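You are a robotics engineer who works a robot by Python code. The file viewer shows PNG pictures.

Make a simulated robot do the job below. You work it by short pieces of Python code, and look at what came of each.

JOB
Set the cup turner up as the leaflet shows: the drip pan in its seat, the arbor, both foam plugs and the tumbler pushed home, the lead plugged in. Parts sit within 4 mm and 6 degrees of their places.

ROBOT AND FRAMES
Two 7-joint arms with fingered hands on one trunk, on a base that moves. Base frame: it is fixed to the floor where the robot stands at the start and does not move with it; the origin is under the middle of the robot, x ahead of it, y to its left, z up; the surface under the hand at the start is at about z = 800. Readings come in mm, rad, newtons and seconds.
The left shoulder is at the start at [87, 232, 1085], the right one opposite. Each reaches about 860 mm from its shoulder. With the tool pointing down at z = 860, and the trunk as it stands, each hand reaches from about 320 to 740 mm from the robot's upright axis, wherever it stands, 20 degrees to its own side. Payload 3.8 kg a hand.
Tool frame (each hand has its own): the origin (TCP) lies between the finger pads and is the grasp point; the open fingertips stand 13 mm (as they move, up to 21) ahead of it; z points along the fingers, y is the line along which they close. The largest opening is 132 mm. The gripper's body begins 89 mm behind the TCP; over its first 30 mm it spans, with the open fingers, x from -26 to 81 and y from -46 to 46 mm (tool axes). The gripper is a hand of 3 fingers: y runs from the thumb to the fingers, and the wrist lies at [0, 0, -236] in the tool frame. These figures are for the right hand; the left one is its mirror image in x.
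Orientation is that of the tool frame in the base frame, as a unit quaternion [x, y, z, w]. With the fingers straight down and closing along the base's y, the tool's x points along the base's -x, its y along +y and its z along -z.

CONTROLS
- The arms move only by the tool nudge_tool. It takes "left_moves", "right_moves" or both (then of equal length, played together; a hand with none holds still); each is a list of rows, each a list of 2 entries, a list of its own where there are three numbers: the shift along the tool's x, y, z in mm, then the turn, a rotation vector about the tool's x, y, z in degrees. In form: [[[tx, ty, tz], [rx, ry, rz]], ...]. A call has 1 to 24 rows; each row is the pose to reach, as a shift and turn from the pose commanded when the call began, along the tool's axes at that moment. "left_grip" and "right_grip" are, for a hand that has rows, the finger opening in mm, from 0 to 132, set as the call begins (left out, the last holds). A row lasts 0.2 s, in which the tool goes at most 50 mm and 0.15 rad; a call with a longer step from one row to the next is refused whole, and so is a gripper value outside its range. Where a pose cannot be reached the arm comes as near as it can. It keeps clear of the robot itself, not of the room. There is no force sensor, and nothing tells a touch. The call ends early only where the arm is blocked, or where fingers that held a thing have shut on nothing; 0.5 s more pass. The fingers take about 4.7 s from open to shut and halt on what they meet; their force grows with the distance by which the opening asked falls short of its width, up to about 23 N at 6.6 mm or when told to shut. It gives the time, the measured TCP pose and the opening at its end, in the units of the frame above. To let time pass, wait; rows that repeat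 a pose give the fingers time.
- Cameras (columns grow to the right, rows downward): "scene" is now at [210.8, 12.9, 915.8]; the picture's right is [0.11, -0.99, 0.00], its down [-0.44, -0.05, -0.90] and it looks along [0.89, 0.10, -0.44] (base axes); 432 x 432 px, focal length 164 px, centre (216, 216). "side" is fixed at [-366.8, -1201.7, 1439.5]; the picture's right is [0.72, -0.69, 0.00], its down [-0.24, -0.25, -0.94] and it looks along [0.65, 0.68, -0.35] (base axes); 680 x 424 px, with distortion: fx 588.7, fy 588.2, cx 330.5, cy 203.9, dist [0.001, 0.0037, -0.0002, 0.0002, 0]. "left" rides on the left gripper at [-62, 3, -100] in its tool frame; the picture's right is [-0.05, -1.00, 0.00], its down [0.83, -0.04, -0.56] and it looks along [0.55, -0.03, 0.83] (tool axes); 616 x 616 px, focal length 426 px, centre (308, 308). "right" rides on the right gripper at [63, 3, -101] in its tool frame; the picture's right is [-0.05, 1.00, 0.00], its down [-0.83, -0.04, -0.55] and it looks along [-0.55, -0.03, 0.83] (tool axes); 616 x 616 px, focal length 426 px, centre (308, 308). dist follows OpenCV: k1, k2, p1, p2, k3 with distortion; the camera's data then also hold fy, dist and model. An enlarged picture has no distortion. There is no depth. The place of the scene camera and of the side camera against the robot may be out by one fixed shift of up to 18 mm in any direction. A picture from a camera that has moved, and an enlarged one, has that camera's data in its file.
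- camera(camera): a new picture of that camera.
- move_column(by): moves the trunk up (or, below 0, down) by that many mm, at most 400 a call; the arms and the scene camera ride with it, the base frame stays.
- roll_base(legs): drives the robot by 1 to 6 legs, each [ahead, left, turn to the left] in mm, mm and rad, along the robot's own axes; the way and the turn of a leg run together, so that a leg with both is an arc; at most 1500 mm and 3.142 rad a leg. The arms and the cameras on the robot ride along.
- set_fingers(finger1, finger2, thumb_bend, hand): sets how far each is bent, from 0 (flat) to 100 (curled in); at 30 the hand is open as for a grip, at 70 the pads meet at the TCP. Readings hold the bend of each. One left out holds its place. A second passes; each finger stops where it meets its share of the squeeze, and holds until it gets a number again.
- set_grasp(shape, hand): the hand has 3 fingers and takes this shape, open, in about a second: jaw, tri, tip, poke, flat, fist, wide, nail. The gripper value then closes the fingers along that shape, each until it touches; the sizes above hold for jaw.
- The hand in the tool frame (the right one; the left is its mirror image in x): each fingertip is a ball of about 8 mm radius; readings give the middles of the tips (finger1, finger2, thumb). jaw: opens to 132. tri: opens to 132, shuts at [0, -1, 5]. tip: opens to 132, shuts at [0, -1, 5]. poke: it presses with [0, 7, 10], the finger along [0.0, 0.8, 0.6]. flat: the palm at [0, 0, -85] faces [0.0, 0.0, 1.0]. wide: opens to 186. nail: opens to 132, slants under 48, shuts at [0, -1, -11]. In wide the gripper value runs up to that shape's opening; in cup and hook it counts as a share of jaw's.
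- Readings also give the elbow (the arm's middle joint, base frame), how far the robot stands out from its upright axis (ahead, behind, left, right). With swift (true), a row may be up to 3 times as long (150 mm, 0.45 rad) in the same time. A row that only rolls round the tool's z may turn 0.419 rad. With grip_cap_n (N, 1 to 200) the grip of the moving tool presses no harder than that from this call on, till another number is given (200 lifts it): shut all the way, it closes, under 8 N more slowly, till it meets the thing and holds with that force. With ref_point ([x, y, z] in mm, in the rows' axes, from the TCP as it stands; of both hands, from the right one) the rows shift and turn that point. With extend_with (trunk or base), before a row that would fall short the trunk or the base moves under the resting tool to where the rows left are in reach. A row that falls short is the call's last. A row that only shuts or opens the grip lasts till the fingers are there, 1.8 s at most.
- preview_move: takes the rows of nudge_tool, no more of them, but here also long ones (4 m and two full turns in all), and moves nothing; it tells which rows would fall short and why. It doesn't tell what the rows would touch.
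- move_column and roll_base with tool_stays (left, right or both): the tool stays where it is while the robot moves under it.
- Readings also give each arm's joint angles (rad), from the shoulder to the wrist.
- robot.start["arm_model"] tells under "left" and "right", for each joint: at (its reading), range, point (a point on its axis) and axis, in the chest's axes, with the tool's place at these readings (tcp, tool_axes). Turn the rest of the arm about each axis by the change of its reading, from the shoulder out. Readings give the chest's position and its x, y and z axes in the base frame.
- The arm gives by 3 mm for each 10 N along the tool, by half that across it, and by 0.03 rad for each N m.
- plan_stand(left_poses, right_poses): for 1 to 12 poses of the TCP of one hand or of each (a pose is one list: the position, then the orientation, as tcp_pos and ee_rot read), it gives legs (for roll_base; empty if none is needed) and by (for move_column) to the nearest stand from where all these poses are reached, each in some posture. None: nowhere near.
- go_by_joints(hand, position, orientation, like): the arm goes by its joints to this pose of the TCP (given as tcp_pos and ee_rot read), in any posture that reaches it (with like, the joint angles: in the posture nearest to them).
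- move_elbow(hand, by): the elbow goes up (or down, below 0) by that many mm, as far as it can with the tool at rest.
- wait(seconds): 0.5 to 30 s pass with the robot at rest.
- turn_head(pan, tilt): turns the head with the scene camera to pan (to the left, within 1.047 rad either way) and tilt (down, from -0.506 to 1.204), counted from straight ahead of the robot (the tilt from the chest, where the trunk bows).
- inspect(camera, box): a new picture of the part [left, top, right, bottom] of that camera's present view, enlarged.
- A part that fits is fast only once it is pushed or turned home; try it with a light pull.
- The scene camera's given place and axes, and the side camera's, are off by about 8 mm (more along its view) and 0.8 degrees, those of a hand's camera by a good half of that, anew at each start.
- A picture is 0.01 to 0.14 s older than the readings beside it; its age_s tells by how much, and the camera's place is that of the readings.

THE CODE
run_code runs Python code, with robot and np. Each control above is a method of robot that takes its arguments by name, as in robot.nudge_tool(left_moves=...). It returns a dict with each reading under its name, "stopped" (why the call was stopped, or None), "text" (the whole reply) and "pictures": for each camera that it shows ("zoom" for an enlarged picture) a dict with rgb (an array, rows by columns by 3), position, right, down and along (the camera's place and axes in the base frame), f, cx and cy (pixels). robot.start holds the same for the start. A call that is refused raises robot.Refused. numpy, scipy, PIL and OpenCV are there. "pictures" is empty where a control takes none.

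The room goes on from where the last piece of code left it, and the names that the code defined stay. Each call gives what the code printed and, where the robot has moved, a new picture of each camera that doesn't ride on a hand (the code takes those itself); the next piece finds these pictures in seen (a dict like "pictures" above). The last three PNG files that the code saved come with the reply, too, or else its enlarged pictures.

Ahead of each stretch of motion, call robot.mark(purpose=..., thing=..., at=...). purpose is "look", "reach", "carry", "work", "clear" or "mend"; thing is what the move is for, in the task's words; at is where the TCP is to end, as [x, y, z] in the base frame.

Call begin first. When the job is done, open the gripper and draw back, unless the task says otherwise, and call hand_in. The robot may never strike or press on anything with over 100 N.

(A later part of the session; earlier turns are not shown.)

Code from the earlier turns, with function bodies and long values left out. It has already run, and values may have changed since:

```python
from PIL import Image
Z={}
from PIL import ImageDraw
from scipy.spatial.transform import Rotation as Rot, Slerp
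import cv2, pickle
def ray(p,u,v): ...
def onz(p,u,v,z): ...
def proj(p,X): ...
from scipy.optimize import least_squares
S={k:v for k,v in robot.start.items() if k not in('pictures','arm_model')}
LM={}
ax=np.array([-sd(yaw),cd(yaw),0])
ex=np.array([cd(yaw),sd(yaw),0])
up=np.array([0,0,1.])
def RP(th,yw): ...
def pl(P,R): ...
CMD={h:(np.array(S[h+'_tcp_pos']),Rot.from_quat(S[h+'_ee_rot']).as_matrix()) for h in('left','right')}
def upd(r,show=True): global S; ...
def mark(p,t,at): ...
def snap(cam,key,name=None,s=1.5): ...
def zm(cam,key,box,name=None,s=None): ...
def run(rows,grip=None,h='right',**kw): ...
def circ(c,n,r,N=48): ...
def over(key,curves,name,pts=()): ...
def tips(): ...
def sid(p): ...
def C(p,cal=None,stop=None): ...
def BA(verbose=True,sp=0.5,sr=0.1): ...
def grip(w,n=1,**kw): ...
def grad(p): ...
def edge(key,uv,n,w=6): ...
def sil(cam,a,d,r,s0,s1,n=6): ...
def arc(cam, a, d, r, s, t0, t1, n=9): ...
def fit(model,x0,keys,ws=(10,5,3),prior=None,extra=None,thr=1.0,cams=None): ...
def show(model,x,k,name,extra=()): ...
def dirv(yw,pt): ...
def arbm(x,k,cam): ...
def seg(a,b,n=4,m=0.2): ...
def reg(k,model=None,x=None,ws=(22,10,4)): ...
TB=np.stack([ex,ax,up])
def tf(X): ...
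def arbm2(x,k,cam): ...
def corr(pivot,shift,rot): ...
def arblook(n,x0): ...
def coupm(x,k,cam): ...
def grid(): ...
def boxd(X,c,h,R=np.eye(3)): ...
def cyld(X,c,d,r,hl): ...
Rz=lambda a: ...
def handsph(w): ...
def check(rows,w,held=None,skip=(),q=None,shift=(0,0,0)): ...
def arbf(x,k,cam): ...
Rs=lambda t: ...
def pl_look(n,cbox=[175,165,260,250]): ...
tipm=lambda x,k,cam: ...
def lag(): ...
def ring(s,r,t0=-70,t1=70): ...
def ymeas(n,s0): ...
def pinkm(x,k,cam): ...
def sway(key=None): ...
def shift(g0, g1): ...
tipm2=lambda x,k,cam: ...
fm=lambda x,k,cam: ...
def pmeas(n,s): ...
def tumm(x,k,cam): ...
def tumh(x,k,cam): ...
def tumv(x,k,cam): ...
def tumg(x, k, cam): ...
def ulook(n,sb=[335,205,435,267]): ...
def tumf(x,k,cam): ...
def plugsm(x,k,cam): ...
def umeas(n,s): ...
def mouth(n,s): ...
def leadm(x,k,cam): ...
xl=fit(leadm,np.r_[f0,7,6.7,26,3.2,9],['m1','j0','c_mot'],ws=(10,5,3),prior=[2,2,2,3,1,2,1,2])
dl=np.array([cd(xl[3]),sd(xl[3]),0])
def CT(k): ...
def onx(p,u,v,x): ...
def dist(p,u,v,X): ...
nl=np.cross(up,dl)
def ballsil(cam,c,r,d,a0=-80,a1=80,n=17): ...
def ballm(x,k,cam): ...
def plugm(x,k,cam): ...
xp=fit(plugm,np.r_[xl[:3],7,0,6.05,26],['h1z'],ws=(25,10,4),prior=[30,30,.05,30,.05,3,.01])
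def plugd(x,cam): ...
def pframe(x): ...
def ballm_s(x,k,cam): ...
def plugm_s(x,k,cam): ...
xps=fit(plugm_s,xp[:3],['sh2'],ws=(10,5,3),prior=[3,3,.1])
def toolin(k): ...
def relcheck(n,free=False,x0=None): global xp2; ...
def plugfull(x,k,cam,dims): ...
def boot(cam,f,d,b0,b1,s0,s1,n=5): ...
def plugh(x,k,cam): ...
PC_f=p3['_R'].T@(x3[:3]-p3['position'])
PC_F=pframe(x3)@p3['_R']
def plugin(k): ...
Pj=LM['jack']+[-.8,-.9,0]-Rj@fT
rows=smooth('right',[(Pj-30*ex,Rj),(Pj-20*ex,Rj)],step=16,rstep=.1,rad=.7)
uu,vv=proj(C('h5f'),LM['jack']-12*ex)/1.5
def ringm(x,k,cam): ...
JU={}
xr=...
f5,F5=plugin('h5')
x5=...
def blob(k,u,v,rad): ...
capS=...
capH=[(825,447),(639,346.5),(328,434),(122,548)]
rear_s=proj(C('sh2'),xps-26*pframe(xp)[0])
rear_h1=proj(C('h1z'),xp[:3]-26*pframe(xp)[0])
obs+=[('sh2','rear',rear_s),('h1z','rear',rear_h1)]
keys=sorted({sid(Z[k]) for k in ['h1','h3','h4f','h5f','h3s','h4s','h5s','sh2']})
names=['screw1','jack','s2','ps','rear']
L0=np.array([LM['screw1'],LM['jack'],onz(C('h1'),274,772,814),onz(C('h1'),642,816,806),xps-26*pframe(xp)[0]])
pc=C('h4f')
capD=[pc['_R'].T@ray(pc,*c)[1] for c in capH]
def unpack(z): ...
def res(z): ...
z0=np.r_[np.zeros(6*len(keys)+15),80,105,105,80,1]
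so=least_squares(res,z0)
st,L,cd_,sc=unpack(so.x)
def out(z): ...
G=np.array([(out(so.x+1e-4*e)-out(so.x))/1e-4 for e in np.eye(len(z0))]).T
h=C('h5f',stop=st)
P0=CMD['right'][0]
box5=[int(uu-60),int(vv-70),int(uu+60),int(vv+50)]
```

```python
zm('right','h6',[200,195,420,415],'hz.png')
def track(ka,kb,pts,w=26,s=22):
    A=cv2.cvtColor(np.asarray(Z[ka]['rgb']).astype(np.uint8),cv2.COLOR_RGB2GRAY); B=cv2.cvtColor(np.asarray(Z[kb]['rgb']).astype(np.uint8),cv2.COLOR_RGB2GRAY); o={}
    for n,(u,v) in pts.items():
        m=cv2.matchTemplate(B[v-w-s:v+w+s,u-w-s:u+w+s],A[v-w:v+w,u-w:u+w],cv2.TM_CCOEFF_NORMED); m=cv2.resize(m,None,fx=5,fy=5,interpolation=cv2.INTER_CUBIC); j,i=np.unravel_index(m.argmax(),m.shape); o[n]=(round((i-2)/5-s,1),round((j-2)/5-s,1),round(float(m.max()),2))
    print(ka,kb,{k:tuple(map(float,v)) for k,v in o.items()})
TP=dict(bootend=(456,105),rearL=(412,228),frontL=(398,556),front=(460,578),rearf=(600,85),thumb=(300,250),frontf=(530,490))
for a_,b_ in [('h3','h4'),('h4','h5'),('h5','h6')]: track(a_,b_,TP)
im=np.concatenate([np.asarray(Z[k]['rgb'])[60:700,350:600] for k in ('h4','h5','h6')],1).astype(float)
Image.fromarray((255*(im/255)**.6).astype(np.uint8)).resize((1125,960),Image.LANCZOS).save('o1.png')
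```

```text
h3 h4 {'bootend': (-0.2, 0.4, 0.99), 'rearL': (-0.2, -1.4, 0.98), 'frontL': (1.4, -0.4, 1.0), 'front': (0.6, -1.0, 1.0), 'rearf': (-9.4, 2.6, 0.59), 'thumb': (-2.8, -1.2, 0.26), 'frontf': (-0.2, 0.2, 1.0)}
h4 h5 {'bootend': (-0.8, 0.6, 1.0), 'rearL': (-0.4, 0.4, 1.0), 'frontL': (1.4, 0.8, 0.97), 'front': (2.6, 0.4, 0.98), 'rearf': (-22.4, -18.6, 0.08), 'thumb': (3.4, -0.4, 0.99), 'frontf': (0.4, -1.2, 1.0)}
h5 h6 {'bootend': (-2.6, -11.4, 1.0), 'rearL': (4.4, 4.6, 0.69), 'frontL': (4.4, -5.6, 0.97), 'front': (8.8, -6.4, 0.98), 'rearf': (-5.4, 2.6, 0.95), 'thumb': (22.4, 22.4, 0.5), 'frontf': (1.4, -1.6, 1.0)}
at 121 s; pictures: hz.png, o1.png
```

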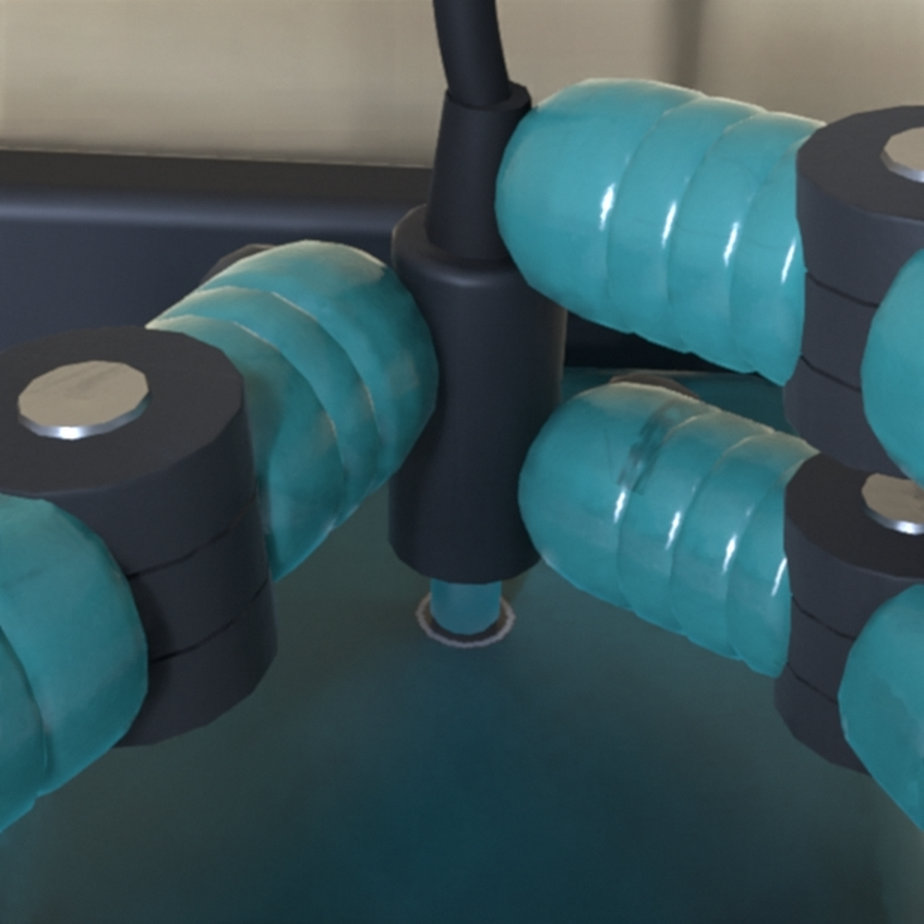

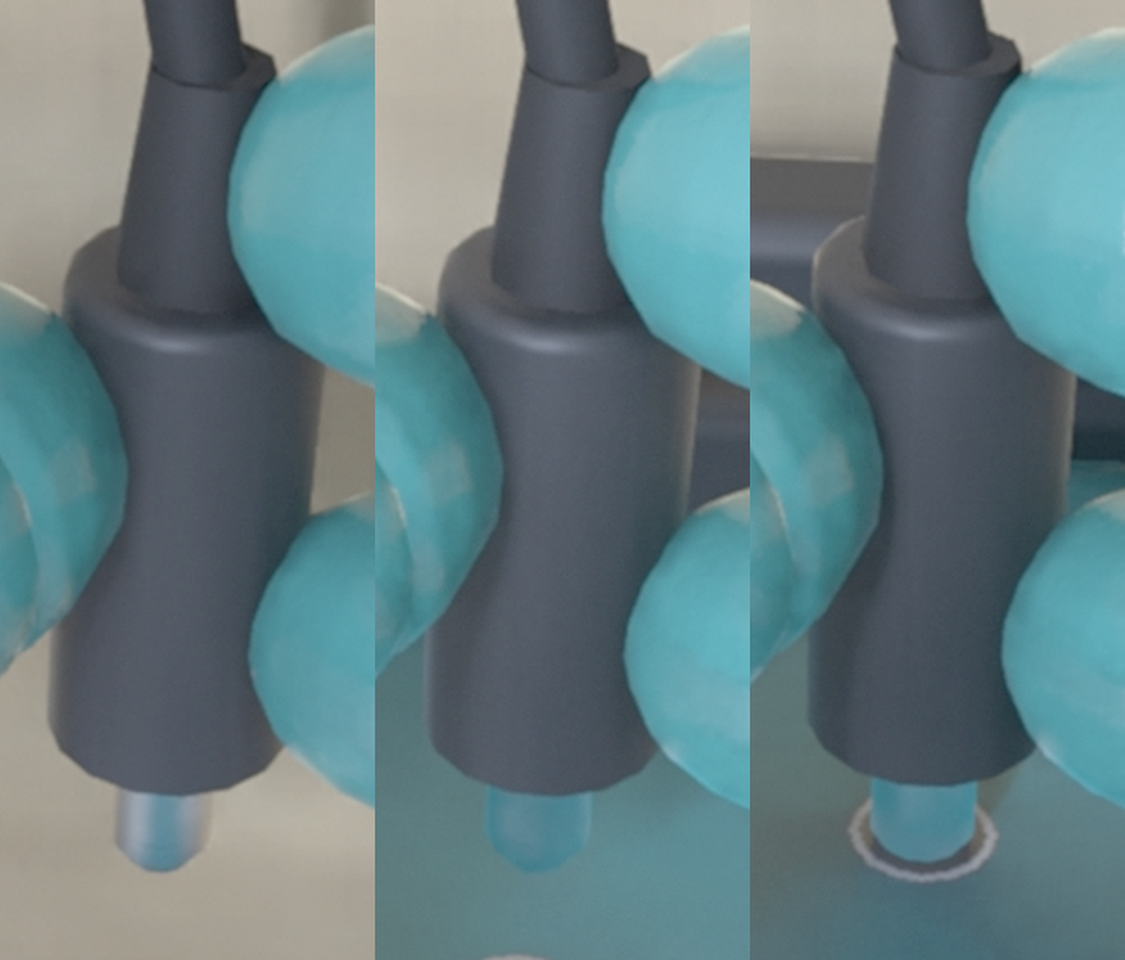

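```python
def enh(k,c,hw,name=None,s=4):
    im=np.asarray(Z[k]['rgb'])[c[1]-hw:c[1]+hw,c[0]-hw:c[0]+hw].astype(float)
    lo=np.percentile(im,1,axis=(0,1)); hi=np.percentile(im,97,axis=(0,1)); im=np.clip((im-lo)/(hi-lo),0,1)
    return cv2.resize((255*im).astype(np.uint8),None,fx=s,fy=s,interpolation=cv2.INTER_CUBIC)
A=enh('h5j',(472,470),110,s=3); B=enh('h6j',(485,535),110,s=3)
Image.fromarray(np.concatenate([A,B],1)).save('o1.png')
Image.fromarray(enh('pl2',(430,150),110)).save('o2.png')
print(Z['h5j']['f'],Z['h6j']['f'],Z['pl2']['f'],np.linalg.norm(C('pl2')['position']-xl[:3]-5*dl),(C('pl2')['position']-xl[:3]-8*dl)@np.stack([dl,nl,up]).T)
```

```text
3278.3999999999996 3278.3999999999996 2622.75 165.00176776994192 [  3.57  -3.28 164.84]
at 121 s; pictures: o1.png, o2.png
```

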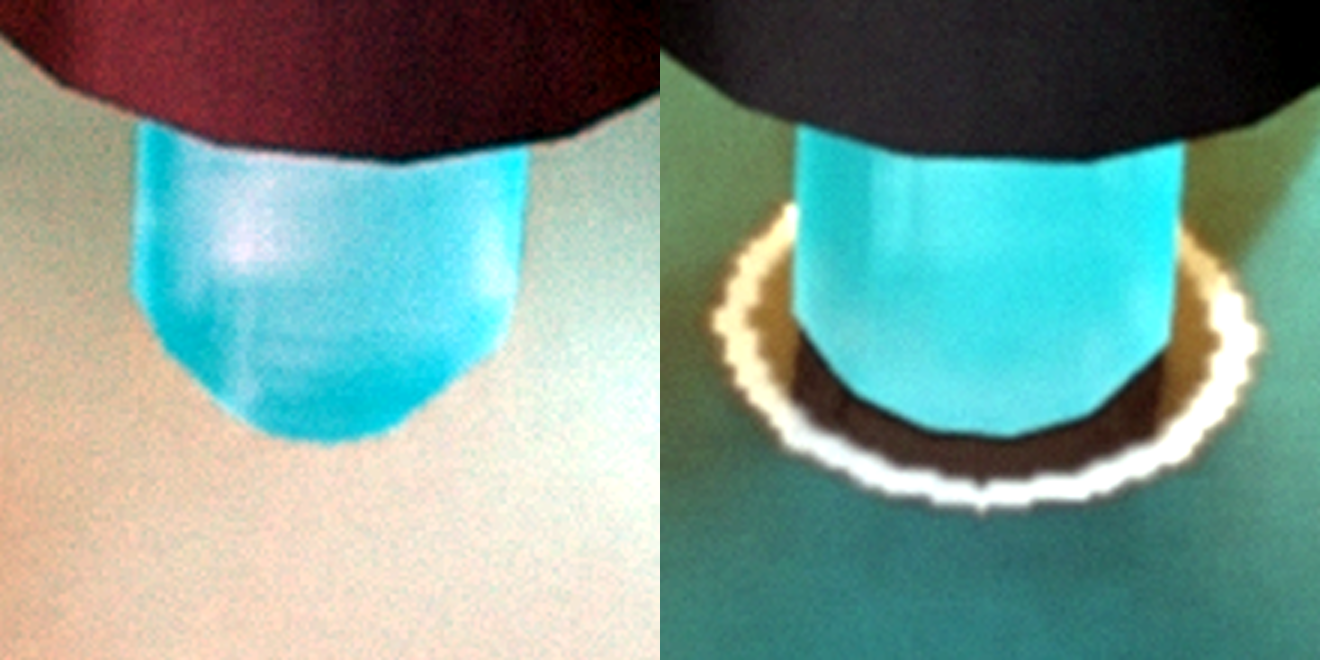

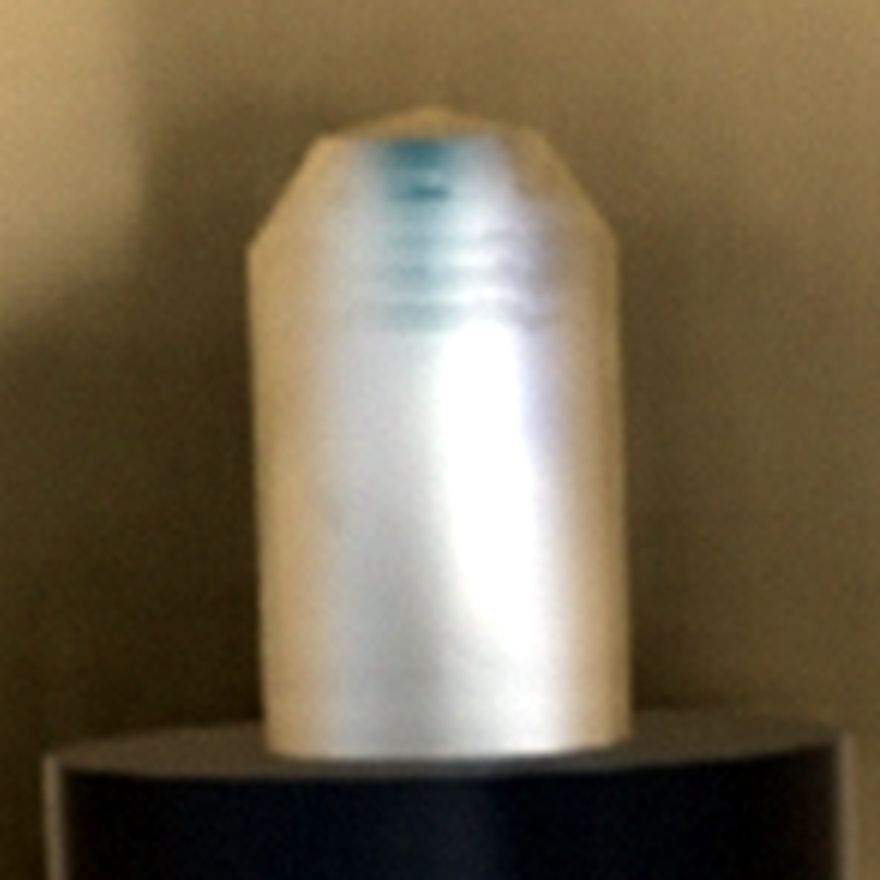

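```python
def plugh2(x,k,cam):
    f=np.array(x[:3]); d=pframe(x)[0]
    o=plugh(x,k,cam)
    return o[:3]+sil(cam,f,d,2.75,5.3,7.3,3)+o[5:]+arc(cam,f,d,5.8,-25.8,-135,-115,3)[:0]
f6,F6=plugin('h6'); y6=np.degrees(np.arctan2(F6[0,1],F6[0,0])); p6=np.degrees(np.arcsin(F6[0,2]))
x6=fit(plugh2,np.r_[f6-.65*ex+.4*ax,y6+1.3,p6],['h6','h6j'],ws=(8,4,3),prior=[9,9,.02,9,.02])
x5=fit(plugh2,x5,['h5','h5j'],ws=(6,3),prior=[9,9,.02,9,.02])
def ringh(x,k,cam): return arc(cam,np.array(x[:3]),ex,x[3],0,-110,110,23)
o,d=ray(C('h6j'),484,536); J0=o+d*((x6[:3]+8.5*ex-o)@d)
xr6=fit(ringh,np.r_[J0,3.83],['h6j'],ws=(5,3),prior=[.3,3,3,.05])
print('ring - front',TB@(xr6[:3]-x6[:3]))
def ov(k,c,curves,hw=110,s=3):
    im=Image.fromarray(enh(k,c,hw,s=s)); dr=ImageDraw.Draw(im)
    for cv_,col in zip(curves,['red','blue','magenta','black','green']): dr.line([tuple(q) for q in (proj(C(k),cv_)-np.array(c)+hw)*s],fill=col,width=1)
    return np.asarray(im)
def rings(x,k):
    cam=C(k)['position']; f=x[:3]; d=pframe(x)[0]
    return arc(cam,f,d,6.11,0,-180,180,49)+arc(cam,f,d,2.8,7.7,-180,180,49)+arc(cam,f,d,1.75,9.5,-180,180,49)
Image.fromarray(np.concatenate([ov('h5j',(472,470),rings(x5,'h5j')),ov('h6j',(485,535),rings(x6,'h6j')+[circ(xr6[:3],ex,xr6[3]),circ(xr6[:3],ex,2.8)])],1)).save('o1.png')
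```

```text
fit [ 490.74 -164.56  857.54    2.67   -0.21] {'h6': 0.04, 'h6j': 0.03}
fit [ 480.29 -162.45  856.46    1.61   -0.2 ] {'h5': 0.06, 'h5j': 0.05}
fit [ 499.17 -164.15  857.32    3.81] {'h6j': 0.02}
ring - front [ 8.44  0.19 -0.22]
at 121 s; pictures: o1.png
```

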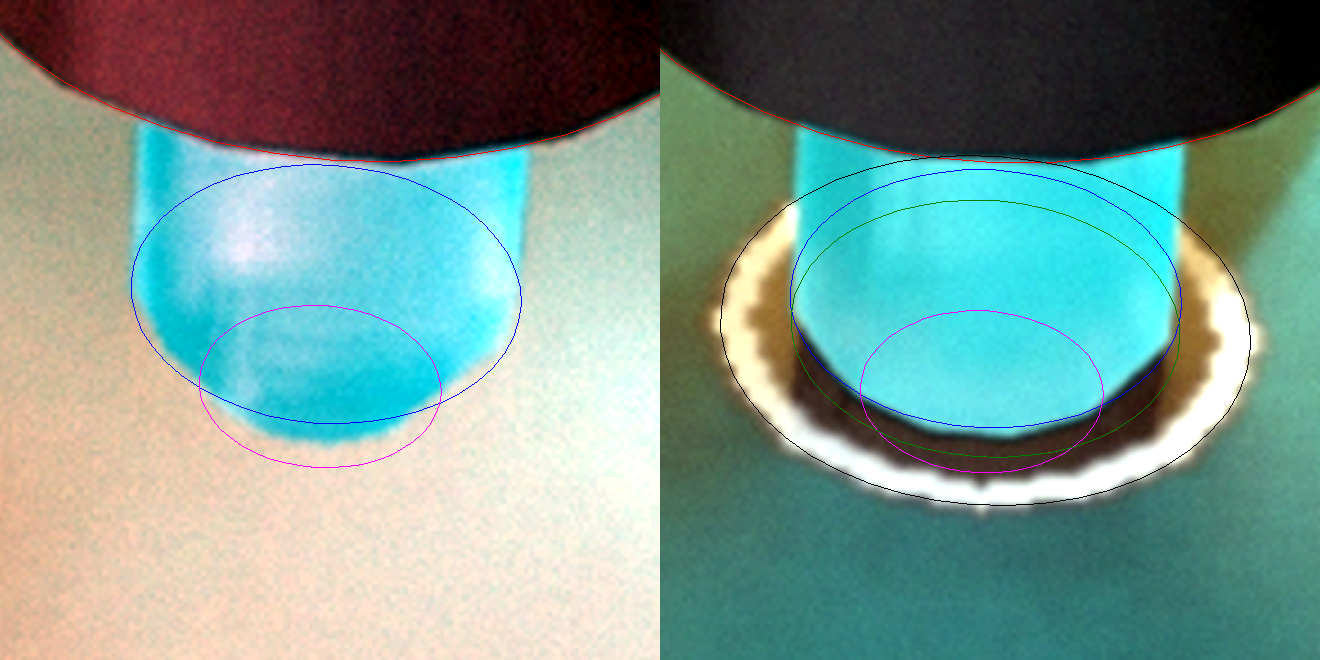

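```python
P0=CMD['right'][0]
r=run([corr(P0,s,[0,0,0]) for s in ([0,.3,.3],[.3,.4,.4],[2.2,.4,.4],[4,.4,.4])],grip=0,grip_cap_n=16)
def jl(n,xprev,gap):
    zm('right',n,[200,195,420,415],'hz.png'); zm('right',n+'j',box5,'o1.png'); zm('scene',n+'s',[150,190,220,260],'o2.png'); print('lag',lag(),S['right_bend'])
jl('h7',x6,4); track('h6','h7',TP)
```

```text
t 122.0 stopped None R [474.9, -164.3, 864.4] w 3.6 q [1.772, 1.169, -1.101, 2.007, -1.562, 1.611, 2.684] elb [339.6, -440.7, 1082.4] chest [40.7, 0.3, 1069.1] base [3.4, -5.1, 0.005]
  err [-2.13 -0.64  0.07] [0.02 0.25 0.13] tips [[12.1, 12.6, 4.7], [-12.5, 11.9, 6.1], [-0.1, -9.8, 4.7]]
lag [-2.15 -0.58  0.07] [68.0, 67.0, 70.0]
h6 h7 {'bootend': (6.4, 1.2, 0.99), 'rearL': (4.6, -13.2, 0.84), 'frontL': (-5.2, -10.8, 0.99), 'front': (-7.4, -10.6, 0.99), 'rearf': (9.4, -4.2, 0.99), 'thumb': (3.4, -1.6, 0.98), 'frontf': (-1.2, -6.4, 1.0)}
at 122 s; pictures: scene, side, hz.png, o1.png, o2.png
```

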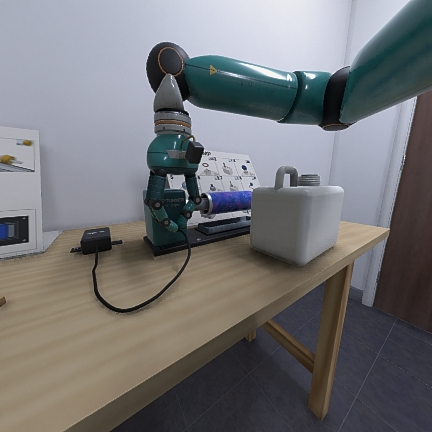

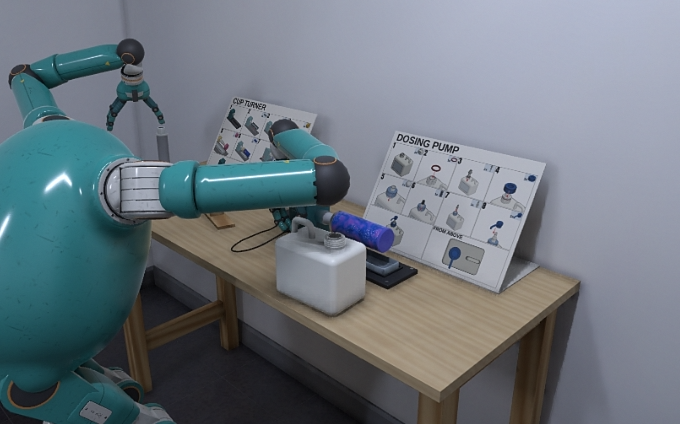

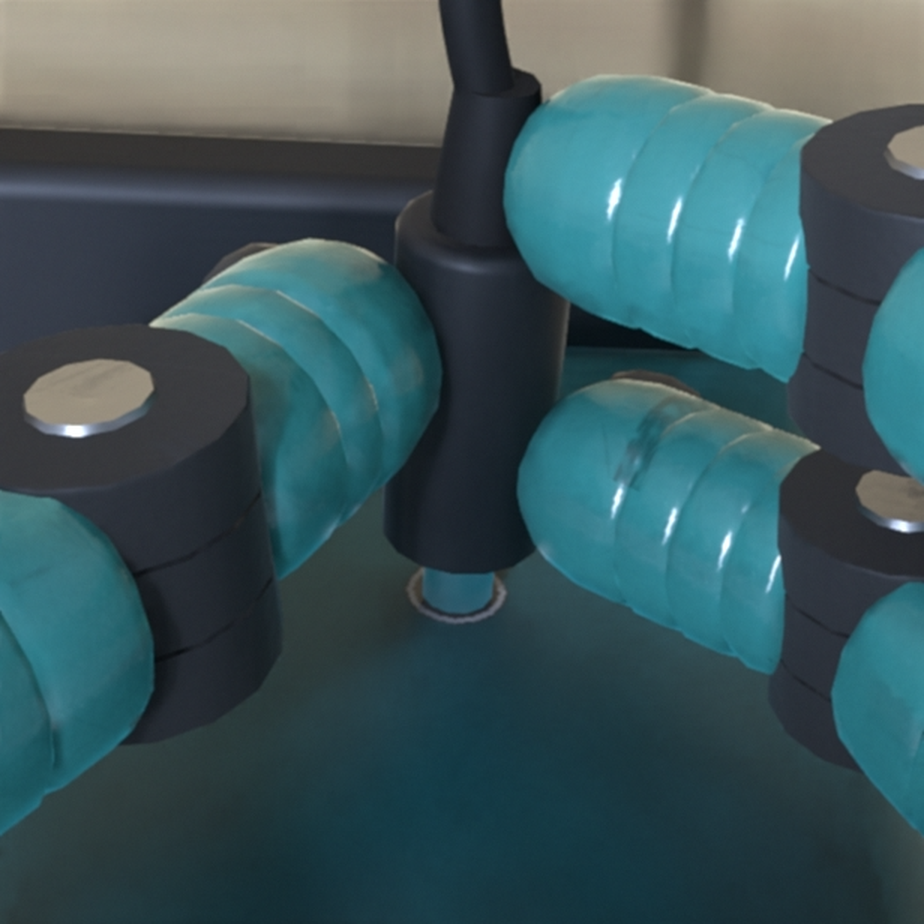

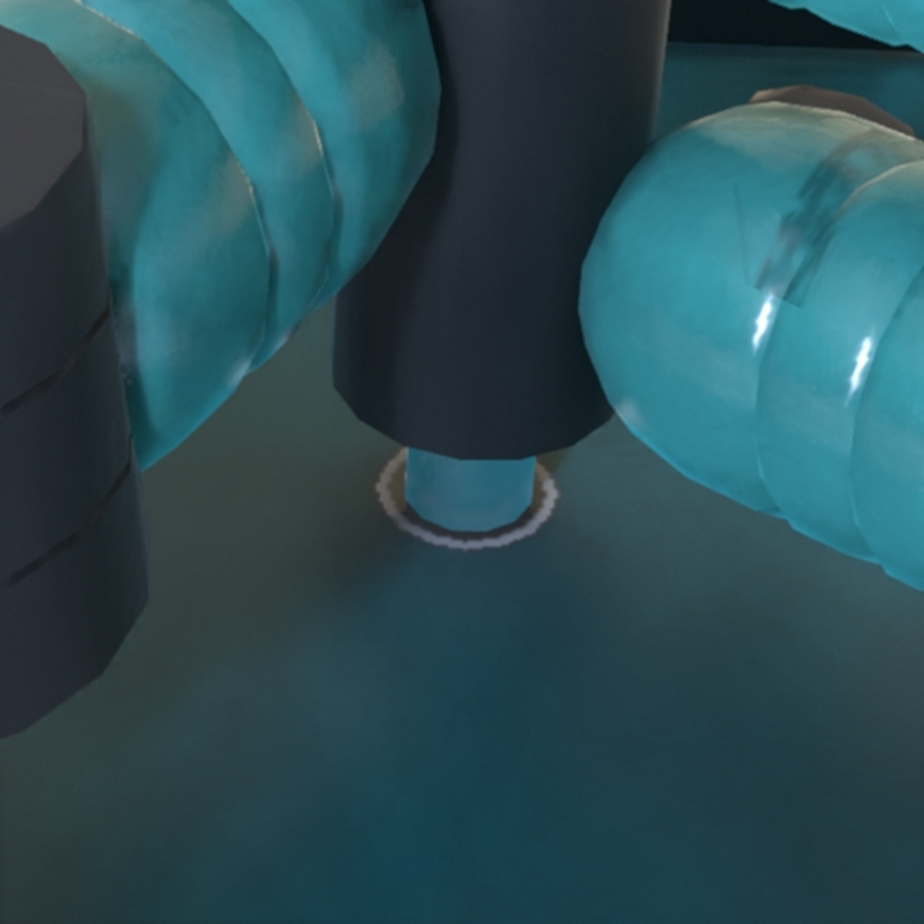

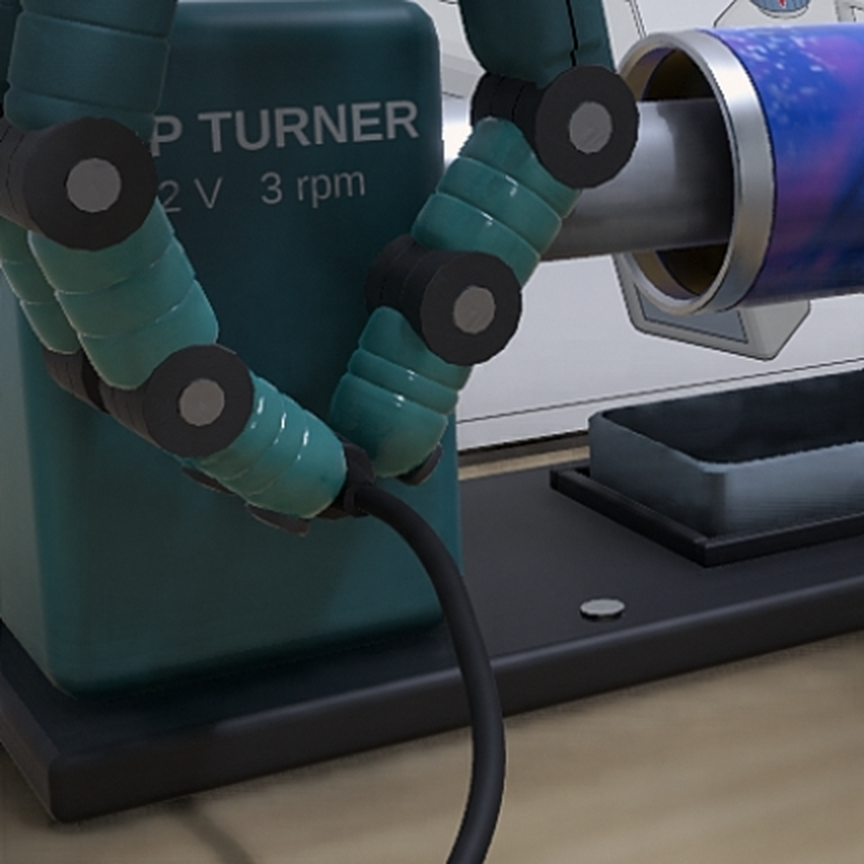

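```python
P0=CMD['right'][0]
r=run([corr(P0,[s,0,0],[0,0,0]) for s in (2,4,6,7.6)])
jl('h8',x6,4); track('h7','h8',TP)
```

```text
t 123.1 stopped None R [479.0, -164.1, 864.4] w 3.6 q [1.773, 1.157, -1.103, 1.979, -1.56, 1.614, 2.665] elb [342.2, -435.5, 1079.2] chest [40.5, -0.0, 1069.5] base [3.4, -5.1, 0.005]
  err [-5.63 -0.65  0.07] [-0.02  0.7   0.24] tips [[12.4, 12.5, 5.8], [-11.3, 12.0, 4.9], [-0.1, -8.7, 4.4]]
lag [-5.65 -0.5   0.07] [67.0, 68.0, 70.0]
h7 h8 {'bootend': (18.0, -22.4, 0.97), 'rearL': (12.2, -22.4, 0.6), 'frontL': (3.8, -22.4, 0.66), 'front': (2.6, -22.4, 0.79), 'rearf': (13.6, -2.6, 0.97), 'thumb': (11.4, 0.6, 1.0), 'frontf': (-3.2, 2.4, 1.0)}
at 123 s; pictures: scene, side, hz.png, o1.png, o2.png
```

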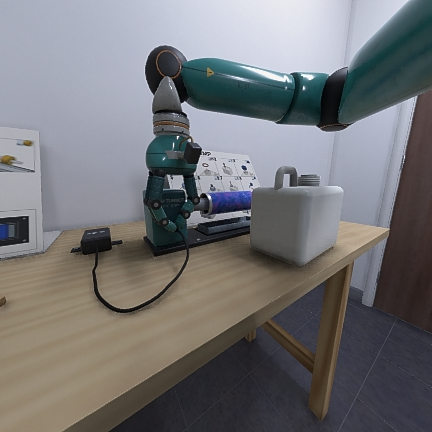

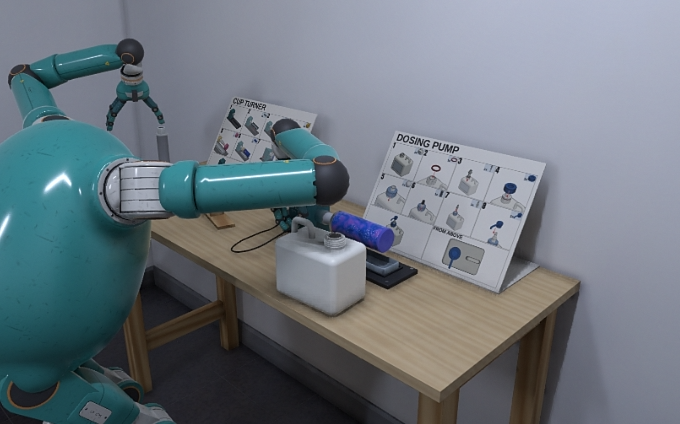

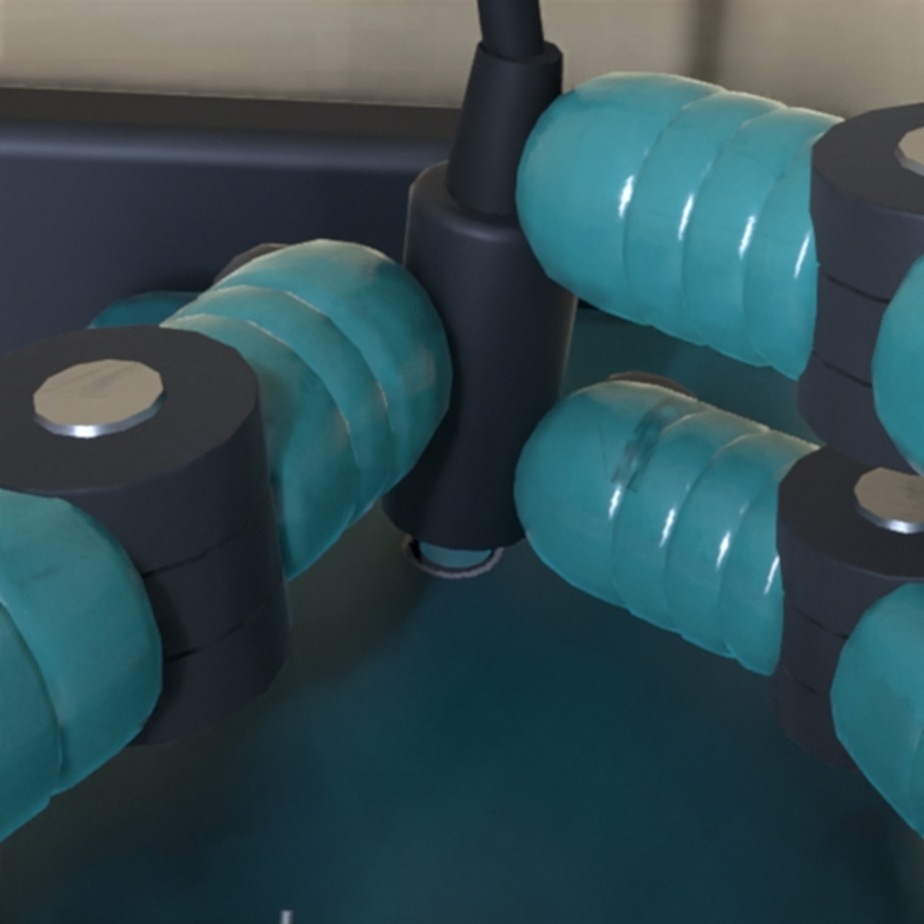

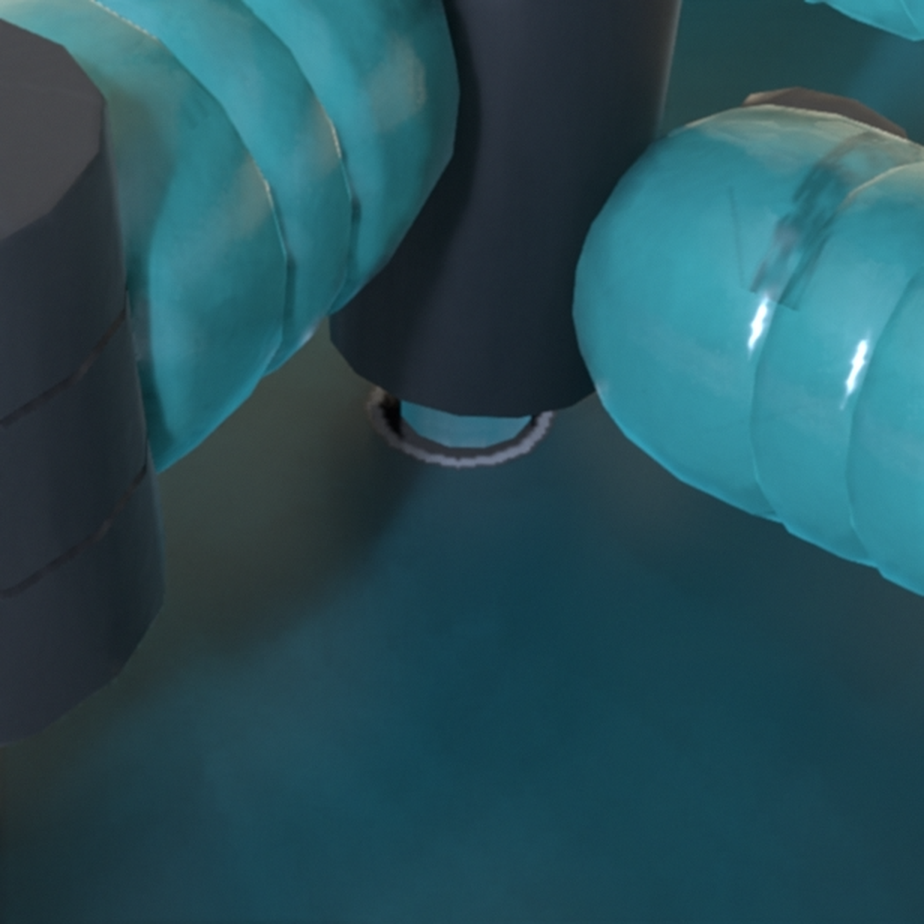

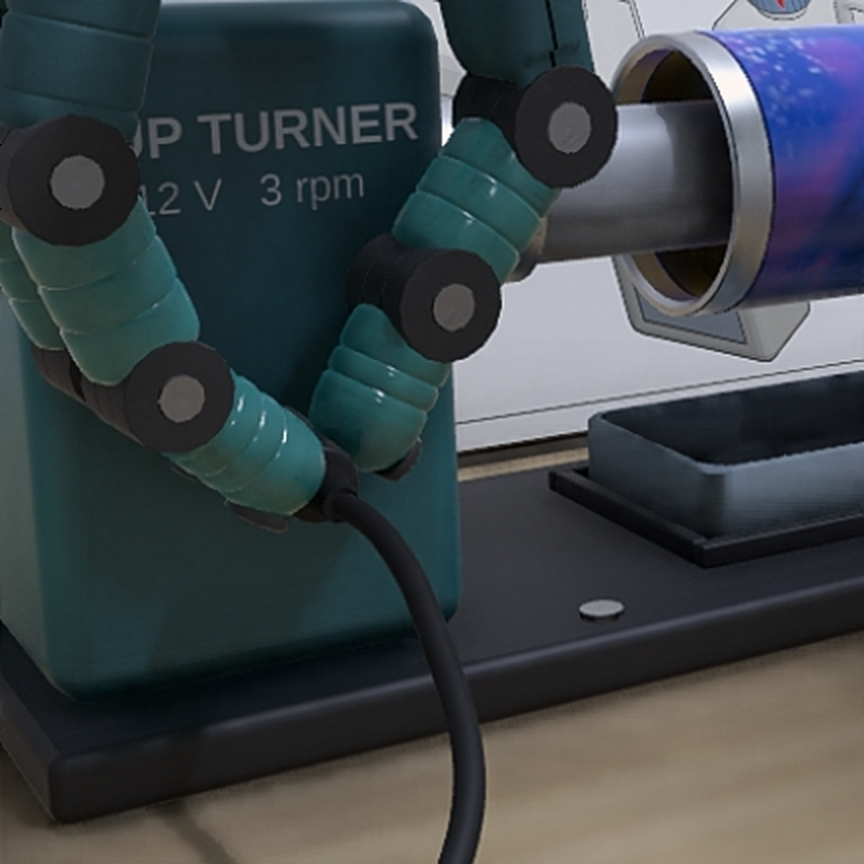

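```python
P0=CMD['right'][0]
mark('mend','lead',P0-4.6*ex)
r=run([corr(P0,s,[0,0,0]) for s in ([-2.6,-.3,.1],[-4.6,-.7,.3])])
jl('h9',x6,4)
def pfit(n,du):
    f_,F_=plugin(n); y_=np.degrees(np.arctan2(F_[0,1],F_[0,0]))
    x=fit(lambda x,k,cam:[c for i,c in enumerate(plugh(x,k,cam)) if i in(1,2,5)]+[sil(cam,np.array(x[:3]),pframe(x)[0],6.11,-24.5,-21.5,3)[0]],np.r_[f_+du[0]*ex+du[1]*ax,y_+du[2],0],[n],ws=(14,7,3),prior=[9,9,.02,9,.02]); return x
x8=pfit('h8',[-4,.3,-3.5]); x9=pfit('h9',[-4,.3,-3])
```

```text
t 123.8 stopped None R [478.9, -163.6, 864.8] w 4.0 q [1.77, 1.168, -1.1, 1.993, -1.564, 1.609, 2.67] elb [344.6, -437.7, 1081.4] chest [40.9, 0.2, 1070.3] base [3.6, -5.1, 0.005]
  err [-1.15  0.68  0.17] [0.01 0.36 0.01] tips [[11.7, 12.2, 6.2], [-11.3, 12.0, 4.9], [-0.1, -8.7, 4.4]]
lag [-1.13  0.71  0.17] [67.0, 68.0, 70.0]
fit [ 494.11 -163.09  856.7    -1.21    0.  ] {'h8': 0.04}
fit [ 494.52 -164.24  857.18    0.08    0.  ] {'h9': 0.05}
at 124 s; pictures: scene, side, hz.png, o1.png, o2.png
```

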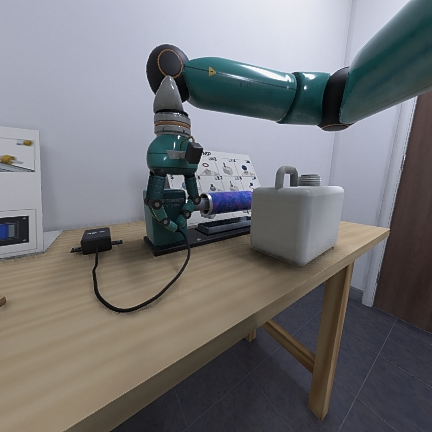

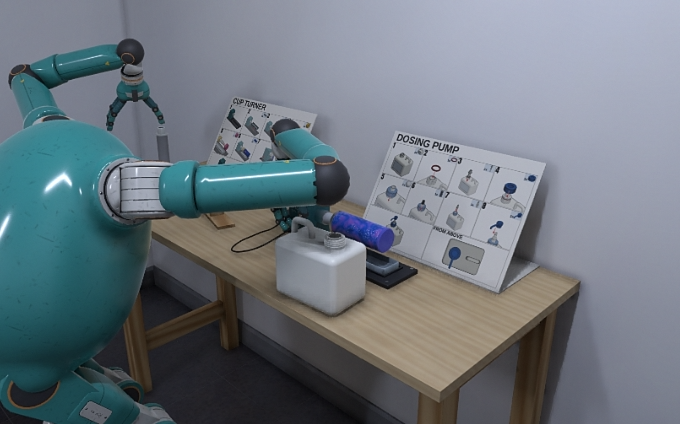

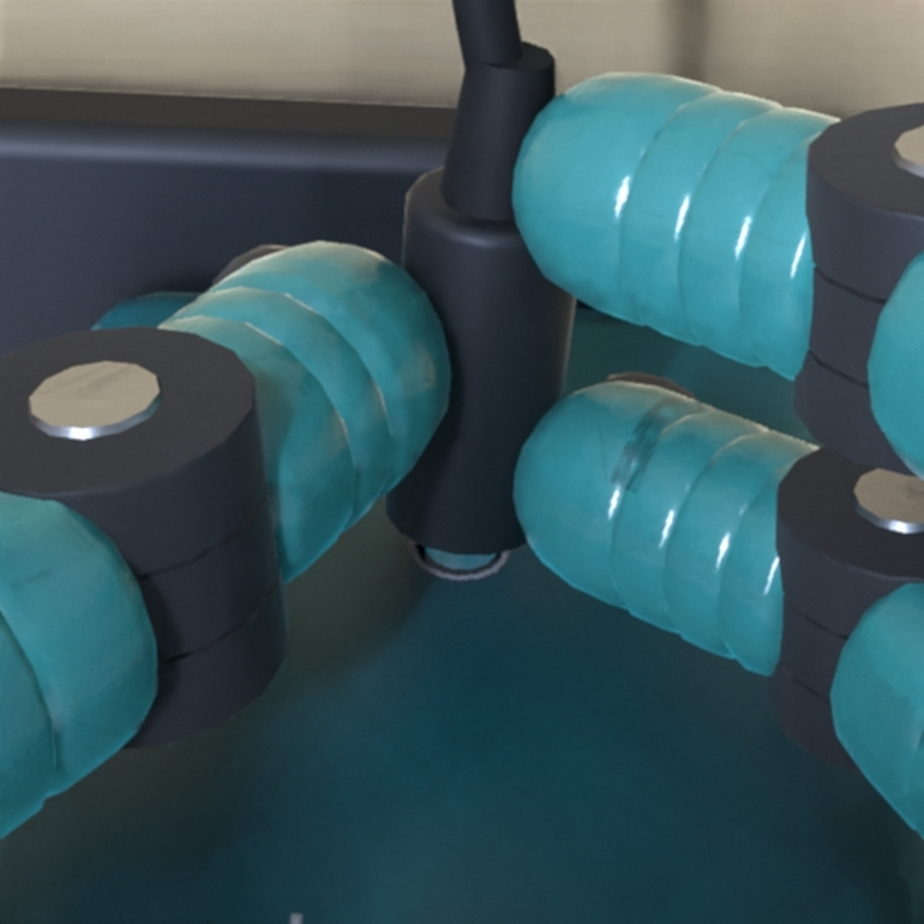

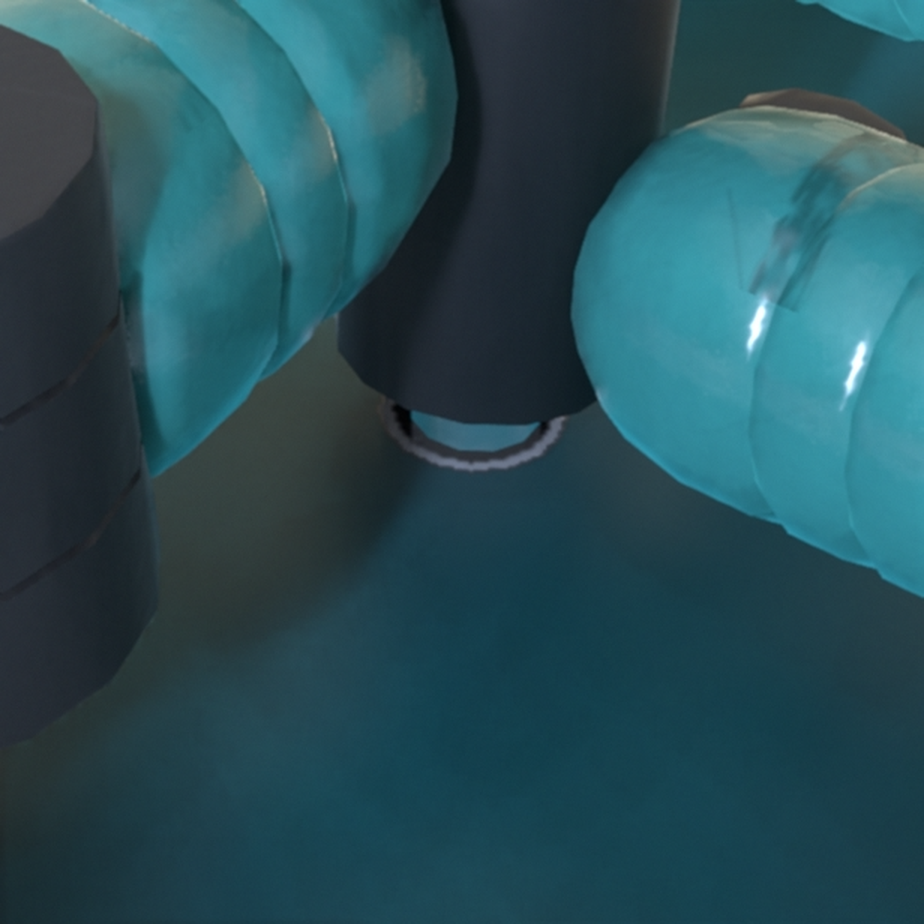

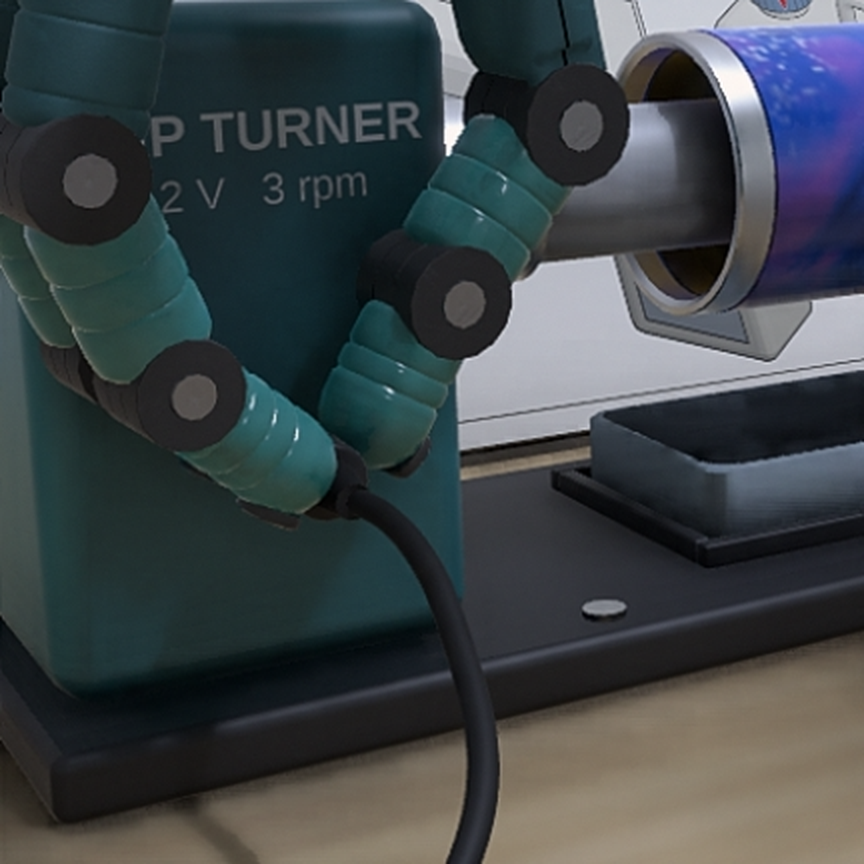

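```python
o,d=ray(C('h9j'),474,411); J9=o+d*((x9[:3]+4.1*ex-o)@d); Pt,Rt=toolin('h9')
Tn=np.array([[11.75,12.3,5.3],[-11.75,11.9,5.3],[0,-8.9,4.5]])
print('tips rel jack',(Tn@Rt.T+Pt-J9)@TB.T)
J9c=J9+d*2.6   # depth as found with the scene camera and the contacts
print('tips rel jack, corrected',(Tn@Rt.T+Pt-J9c)@TB.T)
JT=Rt.T@(J9c-Pt); Pc,Rc=CMD['right']; Jc=Pc-0.9*ex+Rc@JT; print('jack in commanded frame',Jc)
AT=np.array([-6.17,-.1,4.9]); R2=Rot.from_rotvec(-10*ax,degrees=True).as_matrix()@RP(3,35.5); P2=Jc-37.1*ex-R2@AT; print(P2)
mark('mend','lead',P2)
r=robot.set_fingers(finger1=54,finger2=64,thumb_bend=64,hand='right'); upd(r); print(S['right_fingertips'],S['right_bend'],lag())
jl('h10',x6,4)
```

```text
tips rel jack [[-31.27   9.38   0.95]
 [ -7.89  11.42   2.1 ]
 [-17.44 -10.49   2.31]]
tips rel jack, corrected [[-32.9    9.28   2.97]
 [ -9.52  11.32   4.12]
 [-19.07 -10.59   4.33]]
jack in commanded frame [ 499.34 -162.02  855.87]
[ 456.26 -166.68  859.44]
t 125.1 stopped None R [479.0, -164.6, 865.0] w 38.9 q [1.772, 1.168, -1.1, 1.993, -1.566, 1.611, 2.672] elb [344.6, -437.7, 1081.4] chest [41.3, -0.0, 1070.3] base [3.5, -5.1, 0.005]
[[11.7, 32.4, 4.7], [-12.5, 18.1, 6.4], [-0.4, -19.2, 4.1]] [55.0, 64.0, 64.0] [-1.06 -0.3   0.37]
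lag [-1.06 -0.3   0.37] [55.0, 64.0, 64.0]
at 125 s; pictures: scene, side, hz.png, o1.png, o2.png
```

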